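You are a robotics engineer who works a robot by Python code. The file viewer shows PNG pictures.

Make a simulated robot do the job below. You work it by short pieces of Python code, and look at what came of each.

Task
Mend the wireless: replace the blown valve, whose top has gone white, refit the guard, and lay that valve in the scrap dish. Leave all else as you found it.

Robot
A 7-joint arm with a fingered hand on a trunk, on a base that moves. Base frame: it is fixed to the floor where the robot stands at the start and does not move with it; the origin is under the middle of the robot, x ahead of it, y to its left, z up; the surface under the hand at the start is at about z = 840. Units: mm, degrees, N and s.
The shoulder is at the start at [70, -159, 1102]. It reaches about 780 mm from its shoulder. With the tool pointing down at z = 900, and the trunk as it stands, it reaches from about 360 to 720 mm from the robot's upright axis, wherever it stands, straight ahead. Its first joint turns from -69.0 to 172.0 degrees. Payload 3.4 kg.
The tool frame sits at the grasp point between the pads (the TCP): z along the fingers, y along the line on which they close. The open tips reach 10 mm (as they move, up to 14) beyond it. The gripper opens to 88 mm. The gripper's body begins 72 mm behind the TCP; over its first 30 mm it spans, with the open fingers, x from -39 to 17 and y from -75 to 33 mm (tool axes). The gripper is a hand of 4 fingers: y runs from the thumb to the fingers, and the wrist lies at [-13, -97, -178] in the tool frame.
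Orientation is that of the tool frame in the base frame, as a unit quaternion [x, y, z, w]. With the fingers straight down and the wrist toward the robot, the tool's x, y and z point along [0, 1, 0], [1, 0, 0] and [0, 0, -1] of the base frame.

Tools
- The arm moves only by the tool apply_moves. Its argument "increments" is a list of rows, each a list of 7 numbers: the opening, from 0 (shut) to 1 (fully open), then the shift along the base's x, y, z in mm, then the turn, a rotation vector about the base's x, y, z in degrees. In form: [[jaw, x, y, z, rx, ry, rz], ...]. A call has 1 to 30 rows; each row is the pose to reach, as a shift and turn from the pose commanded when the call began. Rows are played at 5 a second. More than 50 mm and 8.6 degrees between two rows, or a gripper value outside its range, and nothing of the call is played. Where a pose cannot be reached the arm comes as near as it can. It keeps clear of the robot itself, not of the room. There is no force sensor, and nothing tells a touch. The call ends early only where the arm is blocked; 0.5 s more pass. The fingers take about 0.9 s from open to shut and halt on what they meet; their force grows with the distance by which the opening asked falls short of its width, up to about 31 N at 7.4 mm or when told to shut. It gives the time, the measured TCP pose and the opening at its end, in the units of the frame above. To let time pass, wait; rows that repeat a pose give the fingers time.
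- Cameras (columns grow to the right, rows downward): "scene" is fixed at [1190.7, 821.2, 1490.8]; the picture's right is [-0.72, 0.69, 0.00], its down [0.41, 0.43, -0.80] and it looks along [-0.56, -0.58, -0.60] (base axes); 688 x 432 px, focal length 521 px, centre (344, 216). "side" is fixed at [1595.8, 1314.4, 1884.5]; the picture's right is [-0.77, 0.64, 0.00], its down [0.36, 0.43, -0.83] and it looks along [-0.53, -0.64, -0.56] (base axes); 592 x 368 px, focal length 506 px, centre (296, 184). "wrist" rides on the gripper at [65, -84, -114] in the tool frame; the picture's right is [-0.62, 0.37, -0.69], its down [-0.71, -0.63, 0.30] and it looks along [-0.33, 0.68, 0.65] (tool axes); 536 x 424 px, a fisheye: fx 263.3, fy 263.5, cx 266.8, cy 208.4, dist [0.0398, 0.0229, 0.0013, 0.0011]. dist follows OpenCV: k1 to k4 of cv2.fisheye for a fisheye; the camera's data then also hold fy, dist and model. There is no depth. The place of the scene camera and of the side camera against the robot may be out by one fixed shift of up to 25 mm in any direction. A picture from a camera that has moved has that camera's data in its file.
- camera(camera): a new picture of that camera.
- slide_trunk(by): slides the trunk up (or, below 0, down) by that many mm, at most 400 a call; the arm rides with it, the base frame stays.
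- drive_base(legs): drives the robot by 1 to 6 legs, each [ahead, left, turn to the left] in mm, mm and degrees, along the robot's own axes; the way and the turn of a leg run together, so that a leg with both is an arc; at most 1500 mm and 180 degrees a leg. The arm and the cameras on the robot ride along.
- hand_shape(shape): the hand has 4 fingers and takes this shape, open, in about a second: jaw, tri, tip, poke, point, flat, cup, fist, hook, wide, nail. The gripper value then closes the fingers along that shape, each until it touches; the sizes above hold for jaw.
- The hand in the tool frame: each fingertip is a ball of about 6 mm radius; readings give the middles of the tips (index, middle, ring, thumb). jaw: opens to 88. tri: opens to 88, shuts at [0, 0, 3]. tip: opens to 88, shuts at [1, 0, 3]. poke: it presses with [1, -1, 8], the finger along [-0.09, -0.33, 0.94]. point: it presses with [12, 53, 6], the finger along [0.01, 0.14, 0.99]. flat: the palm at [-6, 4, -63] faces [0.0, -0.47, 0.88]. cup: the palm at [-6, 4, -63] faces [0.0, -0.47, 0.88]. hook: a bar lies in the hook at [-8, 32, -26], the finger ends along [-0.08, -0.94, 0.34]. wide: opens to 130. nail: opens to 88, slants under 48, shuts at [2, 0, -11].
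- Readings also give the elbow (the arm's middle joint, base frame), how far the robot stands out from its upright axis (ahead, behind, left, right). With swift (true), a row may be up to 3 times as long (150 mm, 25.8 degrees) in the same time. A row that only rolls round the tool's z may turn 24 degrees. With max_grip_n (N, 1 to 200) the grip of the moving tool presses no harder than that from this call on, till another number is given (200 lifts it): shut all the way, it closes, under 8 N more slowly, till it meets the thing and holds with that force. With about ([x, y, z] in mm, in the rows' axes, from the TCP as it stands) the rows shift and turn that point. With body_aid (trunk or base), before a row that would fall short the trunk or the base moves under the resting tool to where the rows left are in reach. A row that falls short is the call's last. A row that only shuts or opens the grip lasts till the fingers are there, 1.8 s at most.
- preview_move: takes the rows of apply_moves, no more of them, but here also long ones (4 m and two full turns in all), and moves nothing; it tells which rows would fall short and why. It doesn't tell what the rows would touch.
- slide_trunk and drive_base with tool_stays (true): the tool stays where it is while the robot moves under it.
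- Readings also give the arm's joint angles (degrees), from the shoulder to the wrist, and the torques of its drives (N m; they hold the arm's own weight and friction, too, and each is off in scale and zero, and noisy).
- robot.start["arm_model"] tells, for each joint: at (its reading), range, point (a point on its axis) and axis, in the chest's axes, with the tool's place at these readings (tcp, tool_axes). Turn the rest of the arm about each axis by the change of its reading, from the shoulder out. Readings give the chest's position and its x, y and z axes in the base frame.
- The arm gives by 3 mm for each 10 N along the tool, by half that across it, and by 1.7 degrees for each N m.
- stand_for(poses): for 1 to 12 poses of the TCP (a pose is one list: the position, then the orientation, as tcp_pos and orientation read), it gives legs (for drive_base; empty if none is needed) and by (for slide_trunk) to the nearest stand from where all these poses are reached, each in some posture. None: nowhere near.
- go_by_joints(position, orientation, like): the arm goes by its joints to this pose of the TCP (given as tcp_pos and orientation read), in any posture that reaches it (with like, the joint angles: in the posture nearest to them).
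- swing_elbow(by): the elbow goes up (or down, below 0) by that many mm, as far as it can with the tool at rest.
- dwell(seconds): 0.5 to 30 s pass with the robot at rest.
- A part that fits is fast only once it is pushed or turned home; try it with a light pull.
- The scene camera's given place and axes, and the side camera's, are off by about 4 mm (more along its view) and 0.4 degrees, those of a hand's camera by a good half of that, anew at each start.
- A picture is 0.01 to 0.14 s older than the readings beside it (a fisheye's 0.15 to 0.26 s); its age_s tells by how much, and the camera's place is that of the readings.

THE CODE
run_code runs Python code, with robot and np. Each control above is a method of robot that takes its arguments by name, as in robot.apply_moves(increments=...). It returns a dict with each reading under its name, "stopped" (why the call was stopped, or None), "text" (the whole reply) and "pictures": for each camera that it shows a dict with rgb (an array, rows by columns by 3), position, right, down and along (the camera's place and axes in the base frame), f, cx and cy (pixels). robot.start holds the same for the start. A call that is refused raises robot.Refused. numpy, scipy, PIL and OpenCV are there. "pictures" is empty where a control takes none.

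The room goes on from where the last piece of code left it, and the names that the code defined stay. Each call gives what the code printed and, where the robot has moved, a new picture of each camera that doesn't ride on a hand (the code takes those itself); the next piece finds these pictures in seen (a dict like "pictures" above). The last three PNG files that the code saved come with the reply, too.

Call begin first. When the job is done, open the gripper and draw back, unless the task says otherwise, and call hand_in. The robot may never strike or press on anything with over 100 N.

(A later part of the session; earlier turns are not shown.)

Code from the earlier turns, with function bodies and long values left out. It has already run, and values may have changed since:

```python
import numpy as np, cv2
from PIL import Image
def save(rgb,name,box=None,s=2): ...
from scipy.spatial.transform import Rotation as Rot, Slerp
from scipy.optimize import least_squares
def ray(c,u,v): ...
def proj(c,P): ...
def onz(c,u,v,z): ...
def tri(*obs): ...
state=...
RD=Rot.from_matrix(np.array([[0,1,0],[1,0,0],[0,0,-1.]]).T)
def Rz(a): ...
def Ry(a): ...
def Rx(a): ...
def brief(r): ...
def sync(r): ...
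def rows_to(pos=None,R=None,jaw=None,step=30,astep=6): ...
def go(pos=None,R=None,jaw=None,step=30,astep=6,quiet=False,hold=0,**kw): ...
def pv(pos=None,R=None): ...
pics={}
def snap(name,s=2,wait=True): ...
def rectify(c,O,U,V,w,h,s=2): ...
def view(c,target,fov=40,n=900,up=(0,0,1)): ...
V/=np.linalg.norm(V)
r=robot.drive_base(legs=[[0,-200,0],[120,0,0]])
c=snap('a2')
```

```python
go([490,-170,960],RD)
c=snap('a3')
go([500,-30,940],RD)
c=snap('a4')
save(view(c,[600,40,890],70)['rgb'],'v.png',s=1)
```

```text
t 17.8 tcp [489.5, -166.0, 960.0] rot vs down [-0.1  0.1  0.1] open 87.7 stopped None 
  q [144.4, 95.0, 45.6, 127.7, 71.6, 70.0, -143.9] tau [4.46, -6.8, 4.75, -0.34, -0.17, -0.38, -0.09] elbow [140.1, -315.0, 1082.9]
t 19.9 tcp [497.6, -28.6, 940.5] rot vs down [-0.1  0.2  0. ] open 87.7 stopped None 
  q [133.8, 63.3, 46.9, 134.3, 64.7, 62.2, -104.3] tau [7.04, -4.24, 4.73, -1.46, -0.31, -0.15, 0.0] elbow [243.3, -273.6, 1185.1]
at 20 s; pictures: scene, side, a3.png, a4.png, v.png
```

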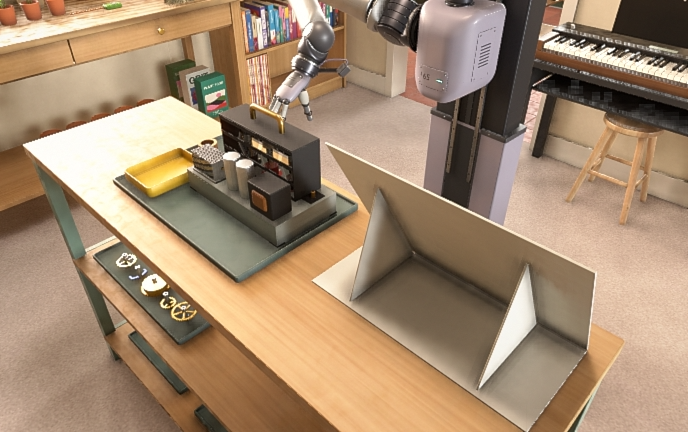

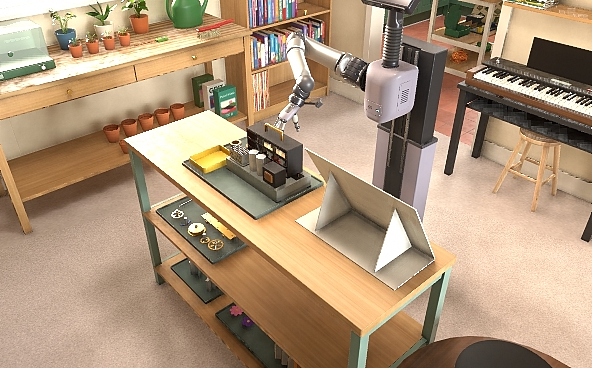

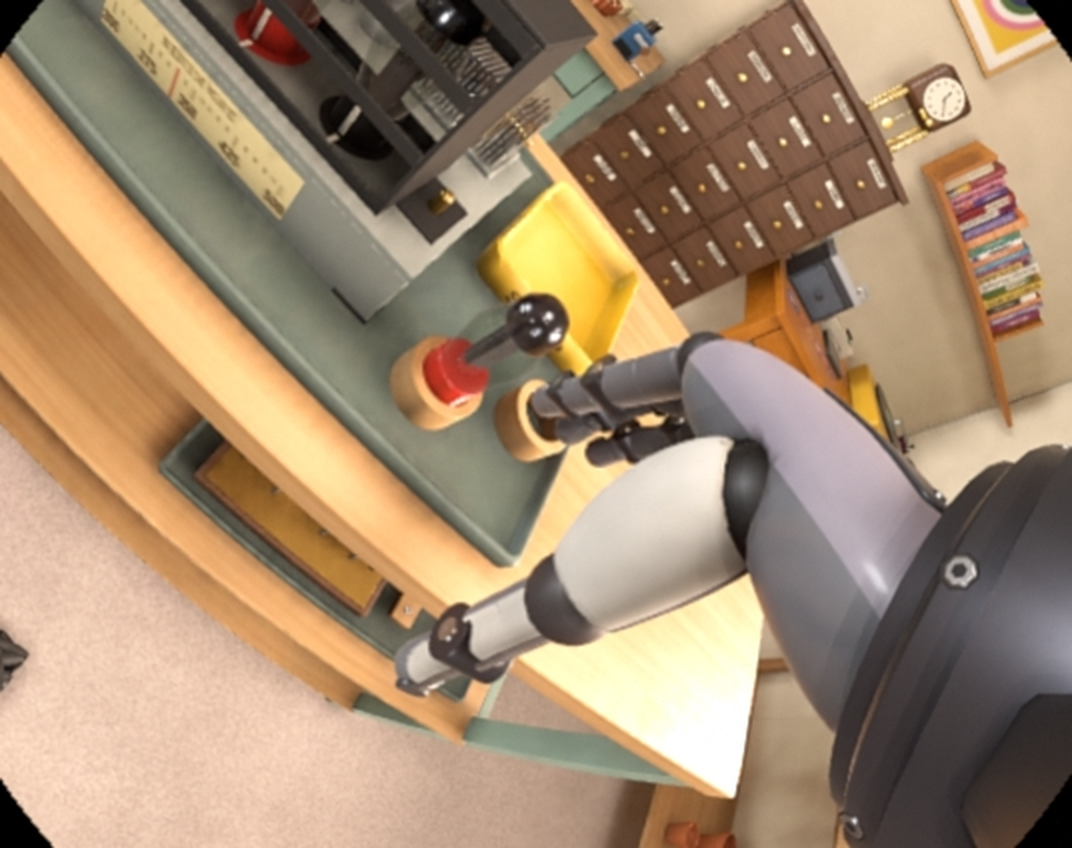

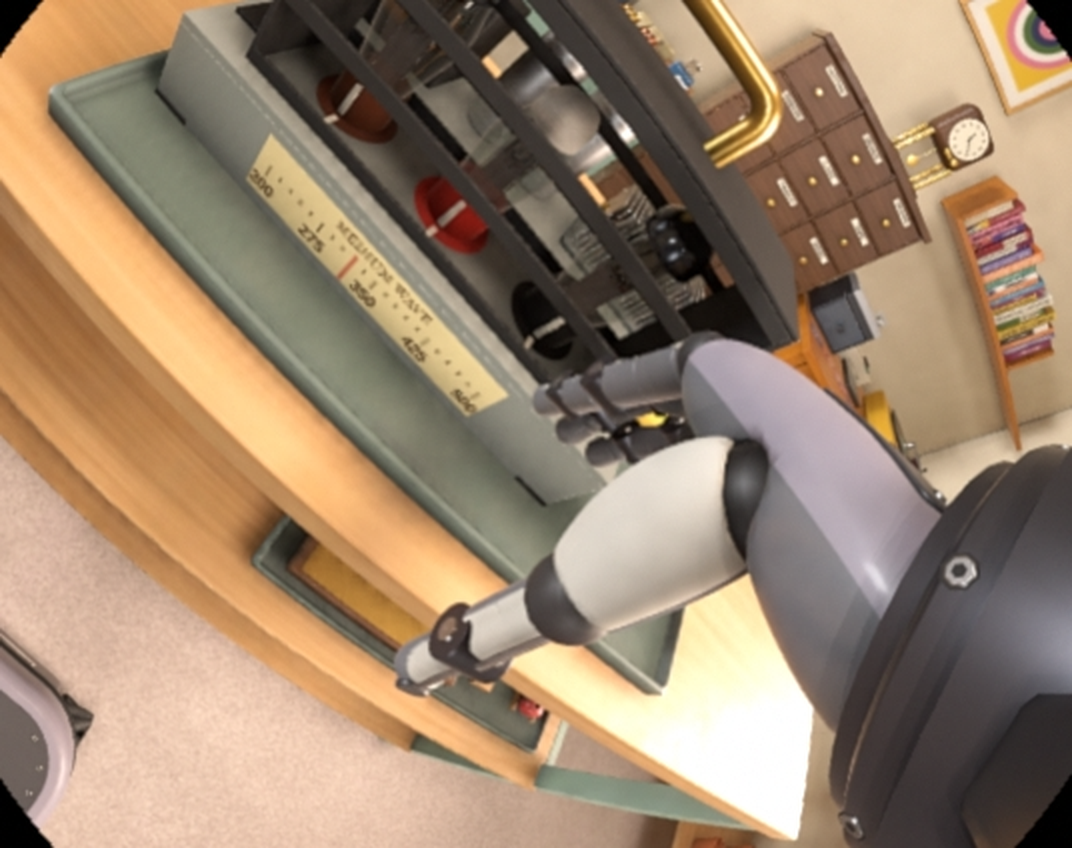

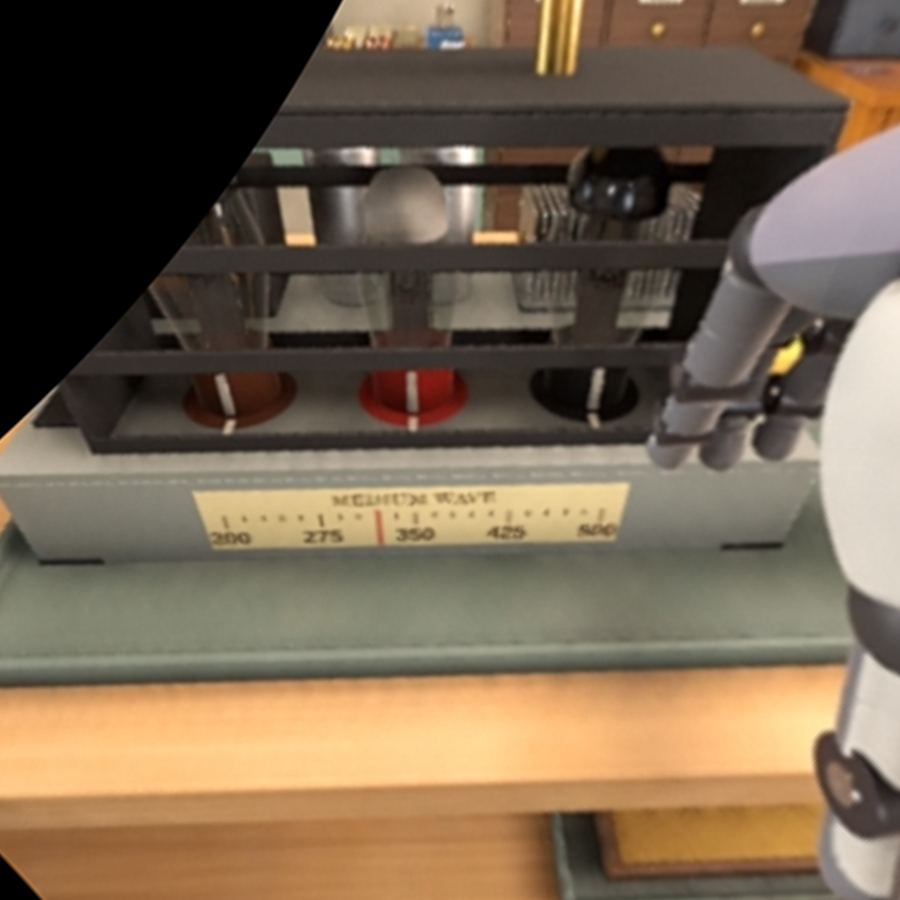

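```python
def T(label,**kw):
    P,e=tri(*[(pics[k],v[0]/2-0.25,v[1]/2-0.25) for k,v in kw.items()]); print(label,P,e); return P
T('mat FL',a1=(30,320),a4=(50,92))
T('mat FR',a1=(487,711),a2=(350,590),a3=(512,566),a4=(660,693))
T('chassis FR top',a2=(250,369),a3=(411,278),a1=(416,568))
T('chassis FR bot',a2=(229,392),a3=(364,321),a4=(548,505))
T('chassis FL top',a1=(103,266),a4=(186,12))
T('chassis BR top',a2=(389,244),a3=(532,173))
T('guard FR top',a1=(488,499),a2=(287,198),a3=(547,45),a4=(797,338))
T('guard BR top',a1=(532,418),a2=(376,151),a3=(593,33),a4=(793,262))
T('guard FR bot',a1=(388,528),a2=(220,314),a3=(377,213))
T('guard FL bot',a1=(149,293),a4=(247,57))
T('pin R top',a2=(283,291),a3=(446,197))
T('post R base',a1=(432,370),a2=(247,70),a4=(717,156))
T('label TR',a1=(337,510),a2=(166,291),a3=(303,181),a4=(508,395))
T('label TL',a1=(169,349),a2=(18,117),a4=(272,135))
T('spare top',a2=(332,404),a3=(538,323))
T('red mark',a2=(118,173),a3=(245,42),a4=(431,232),a1=(278,404))
T('dish',a2=(441,240),a3=(562,183),)
T('dish',a2=(518,323),a3=(637,277),)
T('dish',a2=(346,322),a3=(481,262),)
T('holder2',a2=(386,465),a3=(548,415),)
def mark(c,pts,name,box=None,s=3):
    im=Image.fromarray(c['rgb'])
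    if box is None: box=(0,0,im.width,im.height)
    im=np.array(im.crop(box).resize(((box[2]-box[0])*s,(box[3]-box[1])*s),Image.BICUBIC))
    for P in pts:
        P=np.array(P,float)
        q=(proj(c,P)+0.5-np.array(box[:2]))*s-0.5
        if q.ndim==1: cv2.circle(im,tuple(np.round(q).astype(int)),2,(0,255,0),-1)
        else: cv2.polylines(im,[np.round(q*16).astype(np.int32)],False,(0,255,0),1,cv2.LINE_AA,4)
    if name: Image.fromarray(im).save(name)
    return im
save(view(pics['a3'],[600,-150,890],40)['rgb'],'v.png',s=1)
save(view(pics['a2'],[600,-150,890],30)['rgb'],'v2.png',s=1)
```

```text
mat FL [526.8 217.3 856.3] [0.2, 0.2]
mat FR [ 544.7 -245.1  851.7] [0.8, 0.9, 0.8, 0.4]
chassis FR top [587.9 -96.2 897.1] [1.3, 1.1, 0.3]
chassis FR bot [585.2 -95.3 854.4] [0.6, 0.3, 0.3]
chassis FL top [574.6 200.3 901.3] [0.8, 0.8]
chassis BR top [745.2 -89.6 899.9] [0.2, 0.2]
guard FR top [ 596.2  -60.8 1012.7] [0.8, 0.5, 1.2, 0.7]
guard BR top [ 664.   -58.5 1013.1] [0.7, 1.0, 0.7, 0.6]
guard FR bot [595.5 -60.3 900.6] [0.8, 0.2, 0.9]
guard FL bot [587.7 168.6 899.1] [0.1, 0.1]
pin R top [634.2 -74.2 909.9] [0.0, 0.0]
post R base [ 627.1    9.6 1015.2] [1.0, 1.0, 1.1]
label TR [583.7 -25.5 889.2] [0.6, 0.4, 0.7, 0.5]
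label TL [577.8 132.2 889.7] [1.3, 1.2, 0.4]
spare top [ 587.5 -145.7  938.9] [0.4, 0.4]
red mark [603.8  54.4 900.6] [0.4, 1.3, 1.1, 1.2]
dish [ 832.2 -110.3  871.7] [0.3, 0.3]
dish [ 843.4 -220.6  869.9] [0.8, 0.8]
dish [ 700.8 -114.3  849.9] [1.7, 1.7]
holder2 [ 621.5 -205.6  876.6] [0.0, 0.0]
at 20 s; pictures: v.png, v2.png
```

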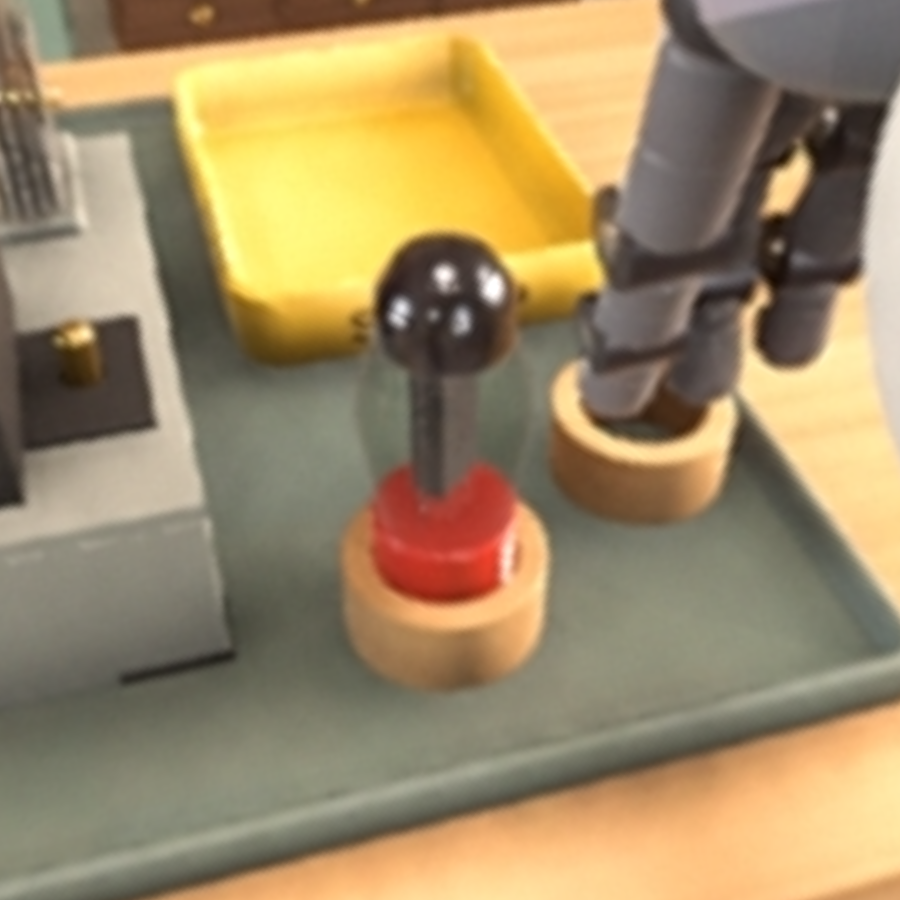

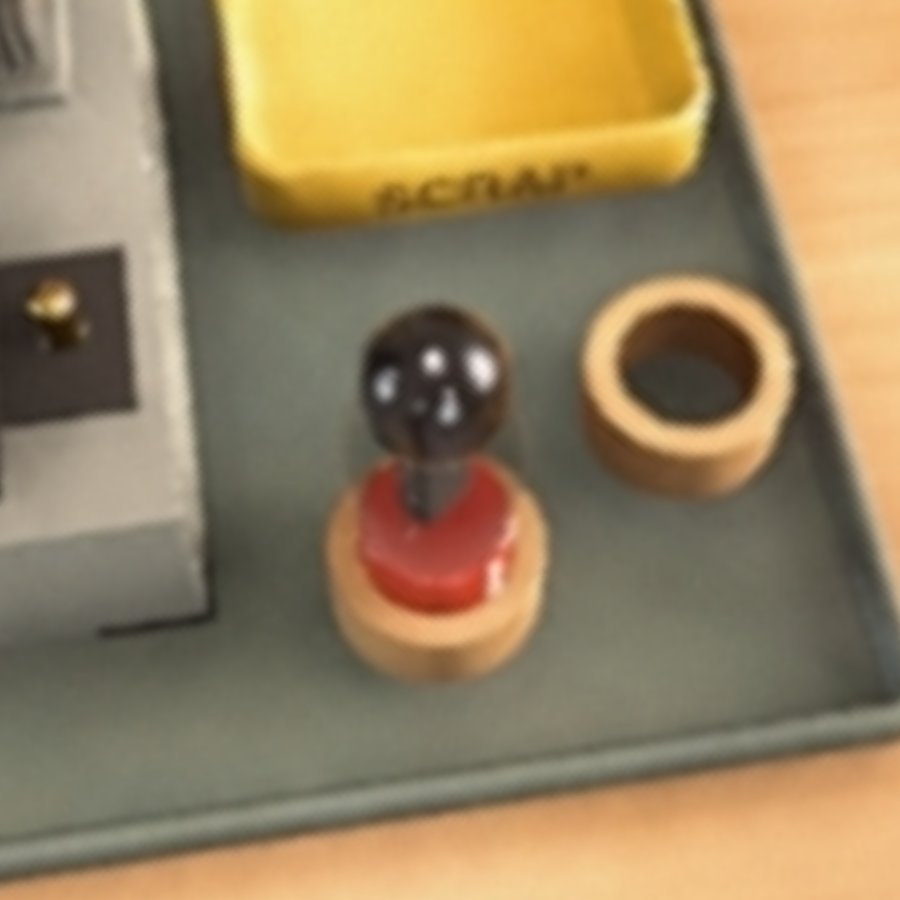

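```python
go([490,-10,1120],RD)
r=robot.drive_base(legs=[[70,-70,0]]);brief(r);sync(r);print(r['robot x, y, heading'], r['chest position'])
for p,a in [([626,55,1040],2),([626,55,1190],2),([797,60,1190],2),([797,60,990],2),([587,-146,925],44),([587,-146,1060],44),([770,-165,900],0),([626,55,950],2)]:
    rows,_,_,_=rows_to(p,Rz(a)*RD)
    print(p,a,robot.preview_move(increments=rows)['text'].split('\n')[0])
```

```text
t 22.3 tcp [486.3, -4.8, 1117.8] rot vs down [-0.1  0.2  0.1] open 87.7 stopped None 
  q [151.8, 55.6, 61.4, 121.4, 98.2, 76.4, -119.1] tau [7.22, -4.73, 4.1, -3.34, -0.18, -0.11, -0.08] elbow [219.0, -250.3, 1252.2]
t 24.0 tcp [561.3, -73.7, 1117.6] rot vs down [-0.1  0.1  0.2] open 87.7 stopped None 
  q [151.8, 55.5, 61.4, 121.4, 98.2, 76.4, -119.0] tau [6.67, -4.14, 3.8, -3.05, -0.31, -0.17, -0.07] elbow [296.1, -323.3, 1250.7]
[130.4, 53.5, -0.5] [130.4, 55.3, 1099.1]
[626, 55, 1040] 2 every row is in reach
[626, 55, 1190] 2 every row is in reach
[797, 60, 1190] 2 would fall short: row 10 (row 10: the arm is stretched; short by 13.0 mm and 0.0 degrees; the last pose is in reach with the trunk moved by 50.0 mm; with body_aid the robot looks for a place from which the rows are in reach)
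[797, 60, 990] 2 every row is in reach
[587, -146, 925] 44 would fall short: row 7, 8 (row 7: joint 7 at its end (1 is at the shoulder); short by 11.0 mm and 2.0 degrees; another posture of the arm reaches the last pose; with body_aid the robot looks for a place from which the rows are in reach)
[587, -146, 1060] 44 would fall short: row 7, 8 (row 7: joint 7 at its end (1 is at the shoulder); short by 5.0 mm and 2.0 degrees; another posture of the arm reaches the last pose; with body_aid the robot looks for a place from which the rows are in reach)
[770, -165, 900] 0 every row is in reach
[626, 55, 950] 2 every row is in reach
at 24 s; pictures: scene, side
```

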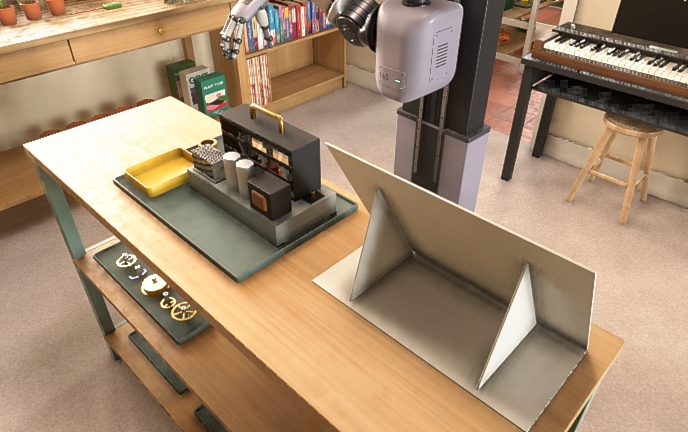

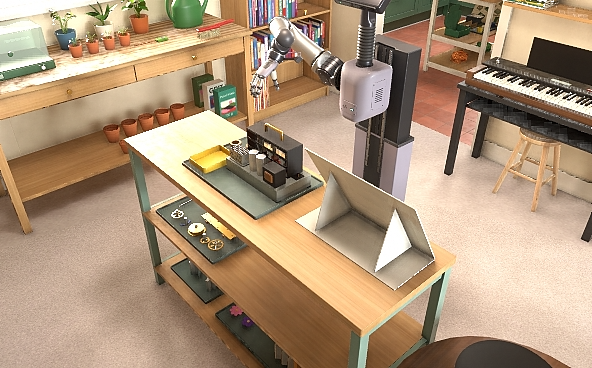

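```python
r=robot.slide_trunk(by=55);brief(r);sync(r)
go([600,-30,1110],RD); snap('c1')
go([640,120,1110],Rz(-30)*RD); snap('c2')
go([760,20,1110],Rz(0)*RD); snap('c3')
```

```text
t 25.2 tcp [561.7, -74.7, 1171.9] rot vs down [-0.1  0.2  0.2] open 87.7 stopped None 
  q [152.1, 55.4, 61.1, 121.3, 98.4, 76.3, -119.1] tau [7.11, -4.74, 3.98, -3.41, -0.18, -0.12, -0.08] elbow [295.9, -319.7, 1302.8]
t 26.5 tcp [599.2, -31.7, 1112.8] rot vs down [-0.2  0.2  0.2] open 87.7 stopped None 
  q [142.8, 45.3, 57.9, 119.5, 90.0, 66.6, -109.4] tau [8.06, -3.33, 4.3, -2.66, -0.32, -0.16, 0.0] elbow [339.1, -287.3, 1315.6]
t 28.8 tcp [640.8, 120.8, 1111.8] rot vs down [  0.   0. -30.] open 87.7 stopped None 
  q [134.4, 2.8, 62.6, 85.7, 100.6, 81.7, -77.4] tau [11.21, 2.85, 3.28, -3.42, -0.41, 0.02, 0.0] elbow [413.8, -95.6, 1344.8]
t 31.1 tcp [760.0, 21.0, 1109.7] rot vs down [-0.1 -0.1  0. ] open 87.7 stopped None 
  q [123.0, 20.1, 62.5, 73.0, 95.2, 61.2, -127.7] tau [13.69, -0.66, 4.04, -2.57, -0.28, -0.22, -0.06] elbow [435.2, -179.8, 1288.8]
at 32 s; pictures: scene, side, c1.png, c2.png, c3.png
```

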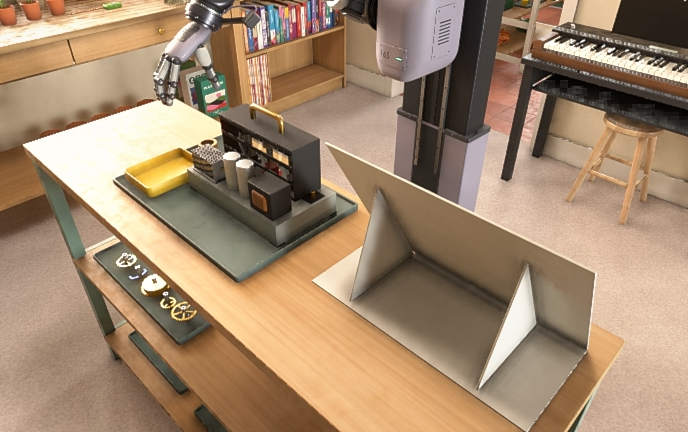

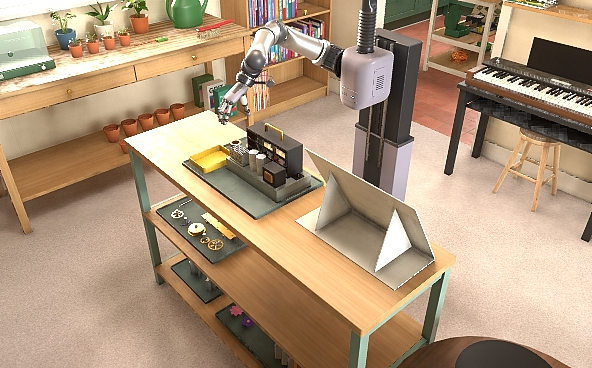

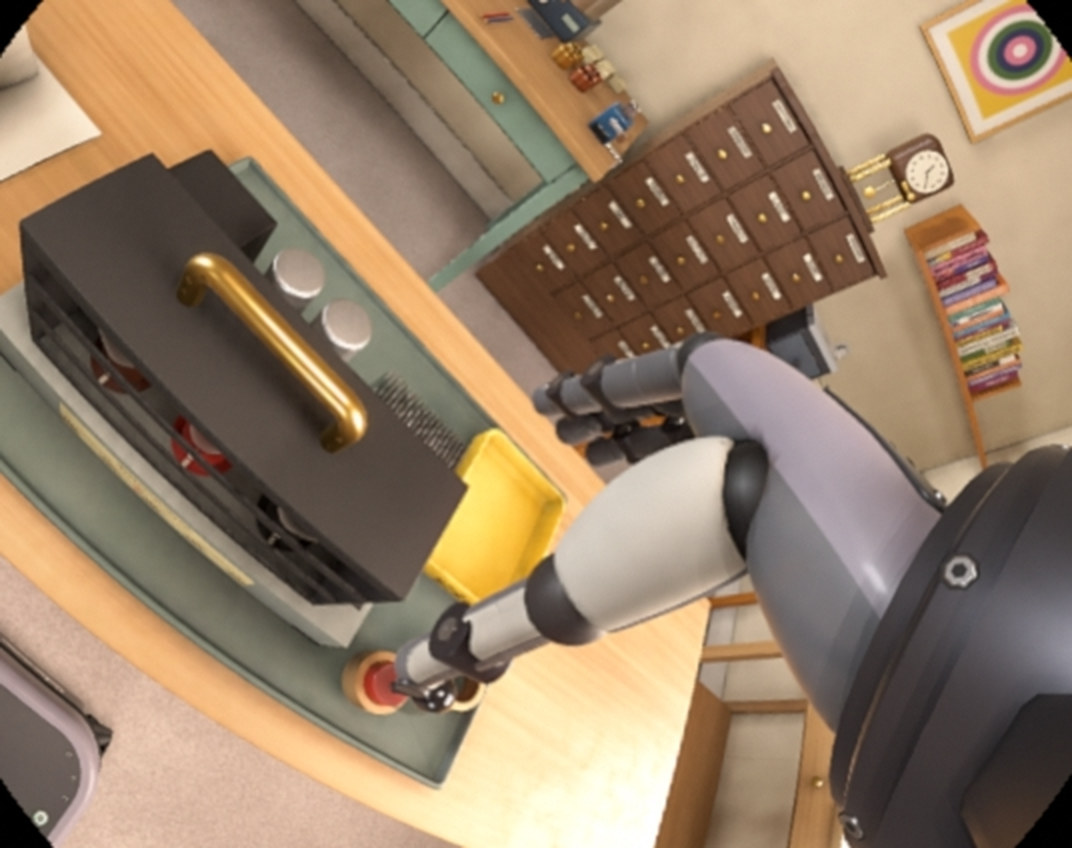

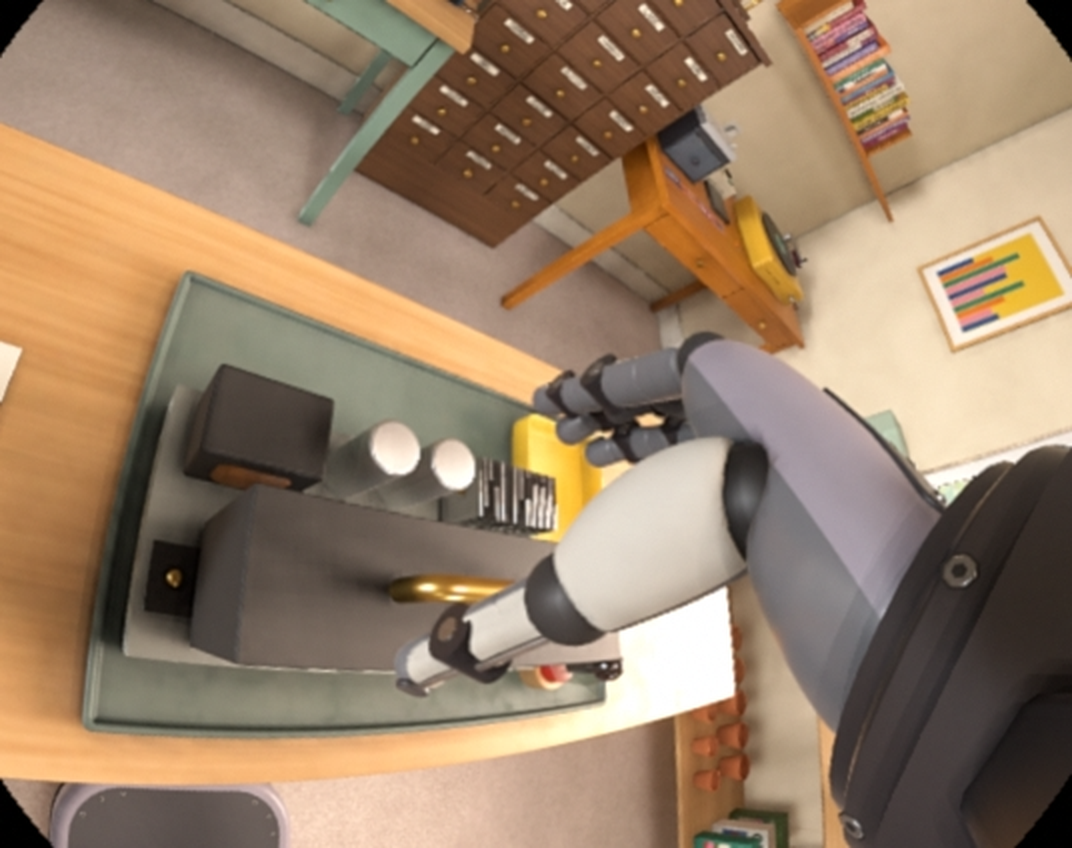

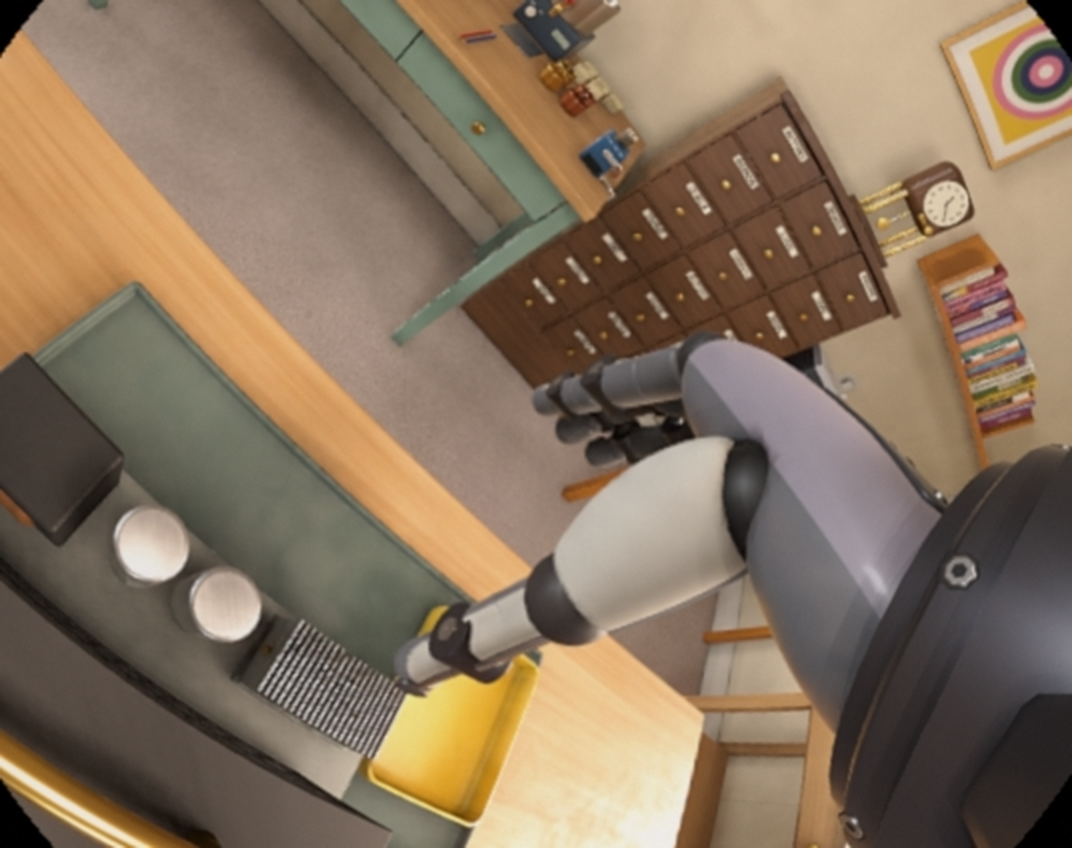

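```python
OBS={
'matFL':dict(a1=(30,320),a4=(50,92),c2=(84,728)),
'matFR':dict(a1=(487,711),a2=(350,590),a3=(512,566),a4=(660,693),c1=(439,787)),
'matBL':dict(c1=(249,157),c2=(188,271),c3=(137,282)),
'chFR':dict(a2=(250,369),a3=(411,278),a1=(416,568),c1=(350,645)),
'chFRb':dict(a2=(229,392),a3=(364,321),a4=(548,505)),
'chFL':dict(a1=(103,266),a4=(186,12),c2=(123,654)),
'chBR':dict(a2=(389,244),a3=(532,173)),
'gFR':dict(a1=(488,499),a2=(287,198),a3=(547,45),a4=(797,338),c1=(403,600)),
'gBR':dict(a1=(532,418),a2=(376,151),a3=(593,33),a4=(793,262),c1=(467,486),c3=(392,831)),
'gFL':dict(a1=(182,183),c1=(21,222),c2=(238,664)),
'gBL':dict(a1=(278,138),c1=(153,154),c2=(256,485)),
'gFRb':dict(a1=(388,528),a2=(220,314),a3=(377,213),c1=(313,604)),
'gFLb':dict(a1=(149,293),a4=(247,57),c1=(33,341),c2=(190,644)),
'lTR':dict(a1=(337,510),a2=(166,291),a3=(303,181),a4=(508,395)),
'lTL':dict(a1=(169,349),a2=(18,117),a4=(272,135)),
'cap1':dict(c1=(299,273),c2=(395,448),c3=(151,544)),
'cap2':dict(c1=(347,324),c2=(453,464),c3=(226,604)),
'trBL':dict(c1=(211,149),c2=(223,364),c3=(27,353)),
'trBR':dict(c1=(276,223),c2=(333,400),c3=(123,455)),
'leg':dict(c2=(305,223),c3=(399,345)),
'chestTL':dict(a1=(773,66),a2=(752,7),a4=(824,32),c1=(773,61),c3=(783,78)),
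'clock':dict(a1=(918,169),a2=(906,110),a3=(943,99),a4=(967,140),c1=(926,172),c3=(946,203)),
}
def corr(c,x):
    c=dict(c); M=np.stack([c['right'],c['down'],c['along']],1)
    U,_,Vt=np.linalg.svd(M);M=U@Vt
    c['position']=np.array(c['position'])+M@x[:3]
    M2=M@Rot.from_rotvec(x[3:6],degrees=True).as_matrix()
    c['right'],c['down'],c['along']=M2.T
    return c
def BA(OBS,verbose=True):
    names=list(OBS); cams=sorted({k for o in OBS.values() for k in o})
    P0=[tri(*[(pics[k],v[0]/2-.25,v[1]/2-.25) for k,v in OBS[n].items()])[0] for n in names]
    def f(x):
        cc={k:corr(pics[k],x[:6]+x[6+6*i:12+6*i]) for i,k in enumerate(cams)}
        P=x[6+6*len(cams):].reshape(-1,3);res=[]
        for n,p in zip(names,P):
            for k,v in OBS[n].items(): res+=list((proj(cc[k],p)-(np.array(v)/2-.25))/0.6)
        res+=list(x[:3]/2)+list(x[3:6]/0.25)
        for i in range(len(cams)): res+=list(x[6+6*i:9+6*i]/0.4)+list(x[9+6*i:12+6*i]/0.1)
        return np.array(res)
    s=least_squares(f,np.r_[np.zeros(6+6*len(cams)),np.ravel(P0)],loss='soft_l1')
    cov=np.linalg.inv(s.jac.T@s.jac)
    if verbose:
        with np.printoptions(precision=2):
            print('mount',s.x[:6],'sd',np.sqrt(np.diag(cov))[:6],'rms',np.sqrt(np.mean(s.fun**2)))
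            for i,k in enumerate(cams): print(k,s.x[6+6*i:12+6*i])
    return s.x[:6],dict(zip(names,s.x[6+6*len(cams):].reshape(-1,3)))
MX,PT=BA(OBS)
for k,v in PT.items(): print(k,v)
```

```text
mount [-0.39 -1.2   0.02  0.05  0.35 -0.02] sd [1.78 1.64 1.72 0.14 0.19 0.12] rms 0.6259085129740896
a1 [ 0.25 -0.12 -0.35  0.02  0.01  0.12]
a2 [ 0.02  0.02 -0.07  0.02 -0.   -0.06]
a3 [-0.05  0.15  0.22 -0.02  0.03 -0.01]
a4 [ 0.01 -0.09  0.03  0.04  0.01 -0.09]
c1 [-0.06 -0.15  0.17  0.04  0.02  0.06]
c2 [ 0.01 -0.02  0.1  -0.04  0.01 -0.04]
c3 [-0.16  0.17 -0.16 -0.05 -0.05  0.03]
matFL [529.7 219.5 853.9]
matFR [ 546.9 -245.8  852.7]
matBL [844.7 229.6 857.2]
chFR [590.4 -96.3 897.8]
chFRb [587.4 -95.6 854.9]
chFL [579.4 203.7 898.1]
chBR [747.4 -89.8 901. ]
gFR [ 597.5  -60.5 1013.7]
gBR [ 667.2  -58.2 1013.7]
gFL [ 588.9  168.4 1013.8]
gBL [ 659.5  171.3 1012.9]
gFRb [597.2 -60.7 901.7]
gFLb [589.9 169.1 899.1]
lTR [586.2 -25.5 889.3]
lTL [580.9 133.1 888.4]
cap1 [711.5  88.  973.1]
cap2 [713.6  46.1 972.4]
trBL [731.3 191.6 961. ]
trBR [733.4 125.6 960.5]
leg [1788.   -17.9  -62.3]
chestTL [2254.2  -57.2 1215.1]
clock [2173.4 -534.7 1450.8]
at 32 s; pictures: none, as the robot has not moved
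```

```python
def C(k): return corr(pics[k],MX)
GC=np.array([628.3,55.3,0]);YAW=2.0
def G(x,y,z): return GC+Rz(YAW).apply([x,y,z])
def line(a,b,n=20): return np.linspace(a,b,n)
H=[line(G(0,-45,1013.5),G(0,-45,1044)),line(G(0,45,1013.5),G(0,45,1044)),line(G(0,-45,1044),G(0,45,1044))]
ims=[mark(C('c1'),H,None,(70,110,200,240),4),mark(C('a1'),H,None,(130,80,260,210),4),mark(C('a4'),H,None,(300,0,430,130),4),mark(C('c2'),H,None,(160,230,290,360),4)]
Image.fromarray(np.vstack([np.hstack(ims[:2]),np.hstack(ims[2:])])).save('m.png')
go([628.3,55.3,1090],Rz(2)*RD,jaw=0.55); snap('h0')
print(state['last']['fingertips'])
```

```text
t 33.2 tcp [627.4, 55.7, 1091.2] rot vs down [-0.2  0.   1.9] open 50.1 stopped None 
  q [134.9, 27.5, 61.4, 108.9, 89.0, 63.0, -102.1] tau [10.22, -0.62, 4.55, -3.24, -0.23, 0.01, -0.09] elbow [388.2, -211.5, 1327.2]
[[5.3, 30.0, 4.1], [-8.4, 30.3, 2.9], [-23.0, 31.7, 0.5], [-0.1, -31.2, 2.7]]
at 34 s; pictures: scene, side, m.png, h0.png
```

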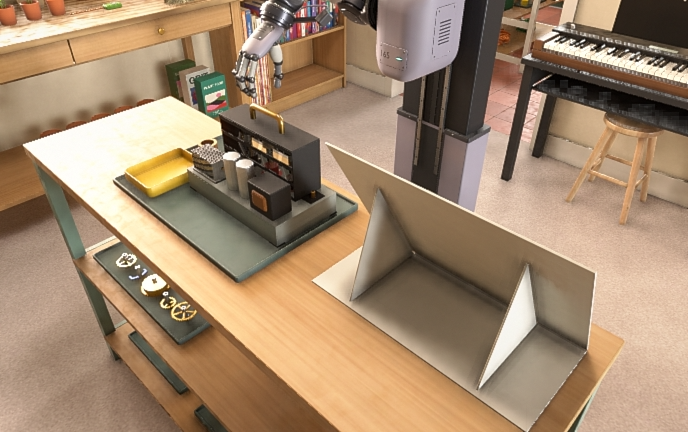

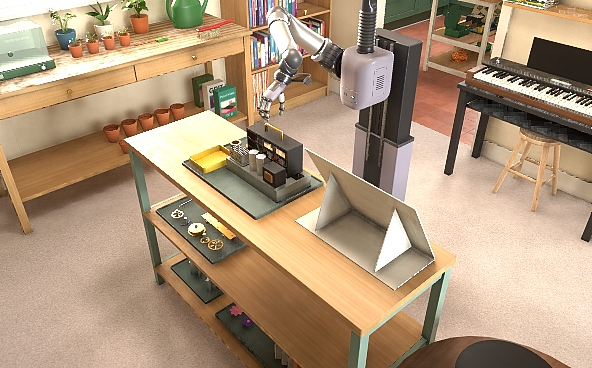

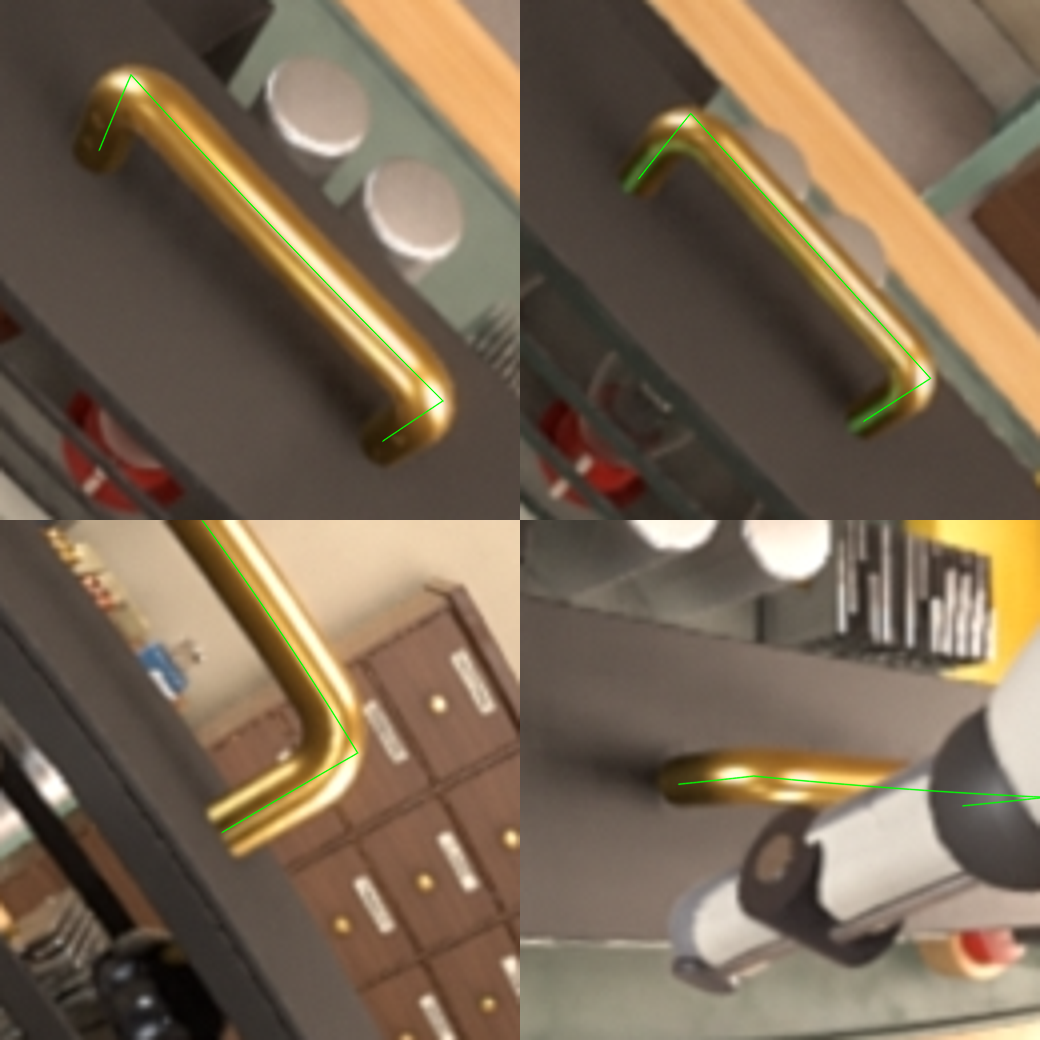

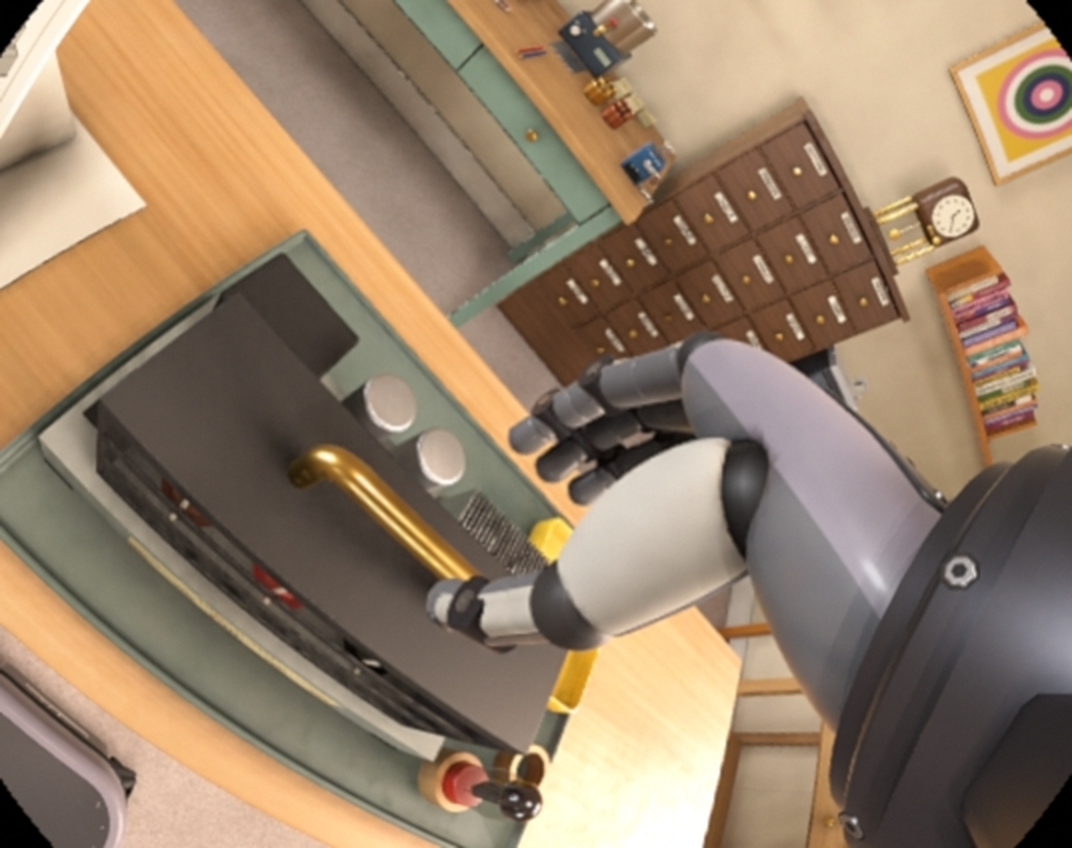

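```python
def tips(r=None):
    r=r or state['last']; R=Rot.from_quat(r['orientation']); return np.array(r['tcp_pos'])+R.apply(np.array(r['fingertips']))
def circ(c,r,axis=(0,0,1),n=40):
    a=np.array(axis,float);a/=np.linalg.norm(a);u=np.cross(a,[0.3,0.5,0.1]);u/=np.linalg.norm(u);v=np.cross(a,u)
    t=np.linspace(0,2*np.pi,n); return np.array(c,float)+r*(np.cos(t)[:,None]*u+np.sin(t)[:,None]*v)
def ball(c,p,r): return circ(p,r,np.array(p)-c['position'])
ims=[]
go([628.3,55.3,1120],jaw=0.12,hold=3,quiet=True); snap('f1',0); print(state['last']['fingertips'],state['last']['opening'])
ims.append(mark(C('f1'),[ball(C('f1'),p,6) for p in tips()],None,(190,150,380,340),3))
r=robot.hand_shape(shape='tri'); state['last']=r; print(r['fingertips'])
go(jaw=0.36,hold=3,quiet=True); snap('f2',0); print(state['last']['fingertips'],state['last']['opening'])
ims.append(mark(C('f2'),[ball(C('f2'),p,6) for p in tips()],None,(190,150,380,340),3))
Image.fromarray(np.hstack(ims)).save('m.png')
r=robot.camera(camera='scene'); save(r['pictures']['scene']['rgb'],'s.png',(200,0,320,120),7)
```

```text
[[5.6, 11.3, 4.0], [-8.5, 10.9, 3.3], [-23.4, 11.7, 0.0], [0.8, -10.7, 2.8]] 8.7
[[8.0, 49.5, 3.0], [-8.0, 48.3, 4.6], [-21.0, -6.1, -42.3], [0.6, -48.9, 0.9]]
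[[6.8, 21.5, 4.3], [-7.1, 21.9, 3.4], [-21.1, -5.6, -46.1], [-0.5, -21.7, 2.3]] 29.3
at 39 s; pictures: scene, side, m.png, s.png
```

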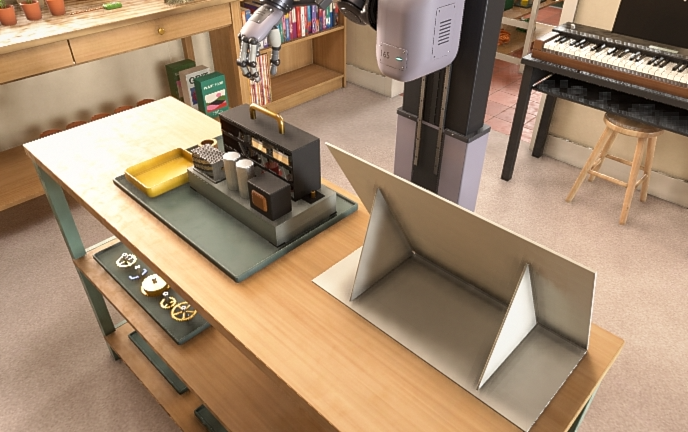

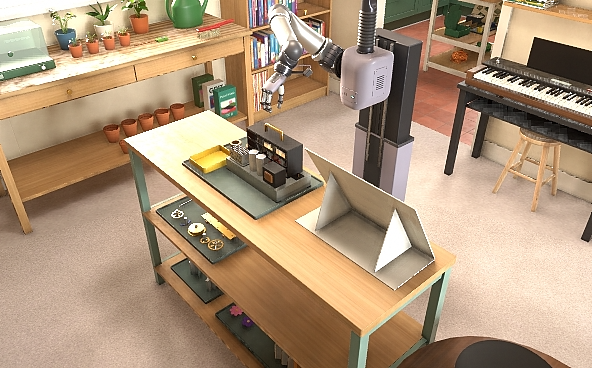

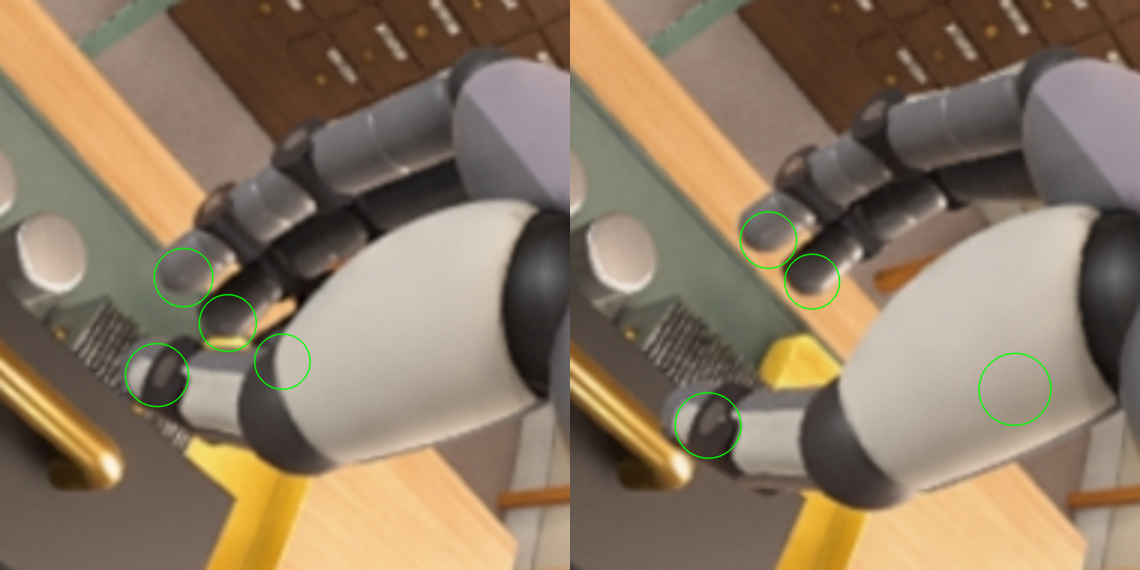

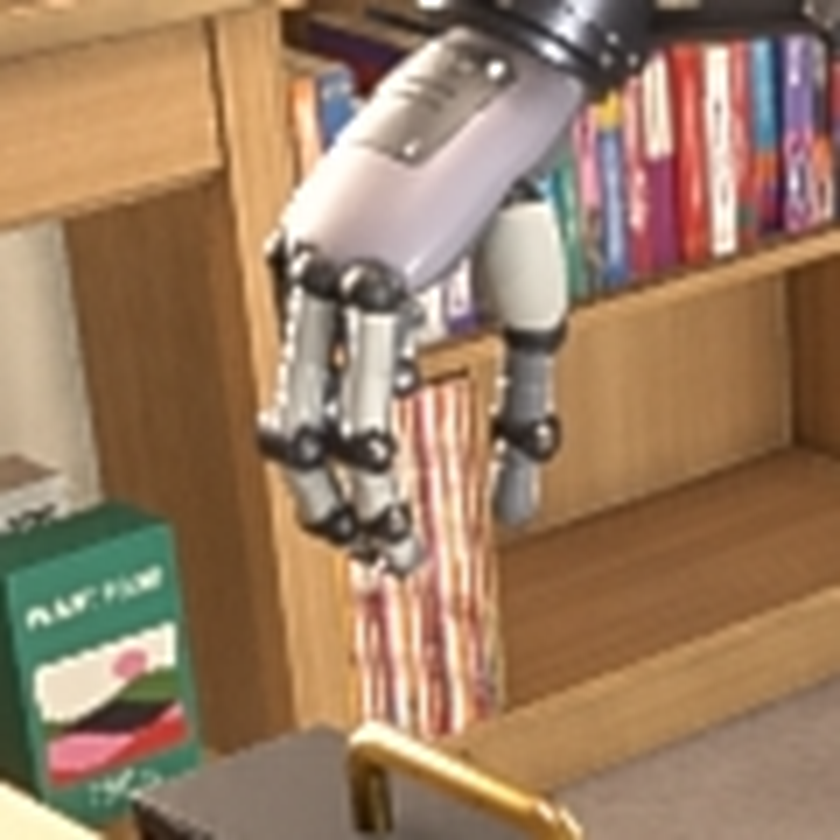

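```python
r=robot.hand_shape(shape='jaw'); state['last']=r
go([628.6,55.3,1075],Rz(2)*RD,jaw=0.5,hold=2,quiet=True)
go([628.6,55.3,1040.5],step=10,hold=2)
snap('h1',0)
r=go(jaw=0.0,hold=3,max_grip_n=28); print(r['fingertips'])
snap('h2',0)
Image.fromarray(np.hstack([mark(C(k),[],None,(60,130,360,424),2) for k in ['h1','h2']])).save('m.png')
r=robot.camera(camera='scene'); save(r['pictures']['scene']['rgb'],'s.png',(200,60,340,220),6)
```

```text
t 42.5 tcp [626.9, 56.3, 1042.7] rot vs down [-0.1  0.1  2.1] open 43.3 stopped None 
  q [131.3, 26.4, 57.4, 112.2, 81.6, 59.0, -95.1] tau [9.84, -0.06, 4.0, -2.57, -0.35, -0.07, -0.01] elbow [404.2, -209.0, 1315.7]
t 46.6 tcp [626.7, 55.0, 1043.3] rot vs down [0.  0.2 2.1] open 1.3 stopped None 
  q [131.2, 26.5, 57.4, 112.2, 81.5, 58.9, -95.1] tau [11.98, 0.35, 5.17, -3.83, -0.45, 0.0, -0.1] elbow [405.4, -207.9, 1312.7]
[[5.1, 4.4, 1.6], [-9.6, -1.8, 0.2], [-22.8, 2.4, -0.9], [-0.2, 2.5, -2.2]]
at 47 s; pictures: scene, side, m.png, s.png
```

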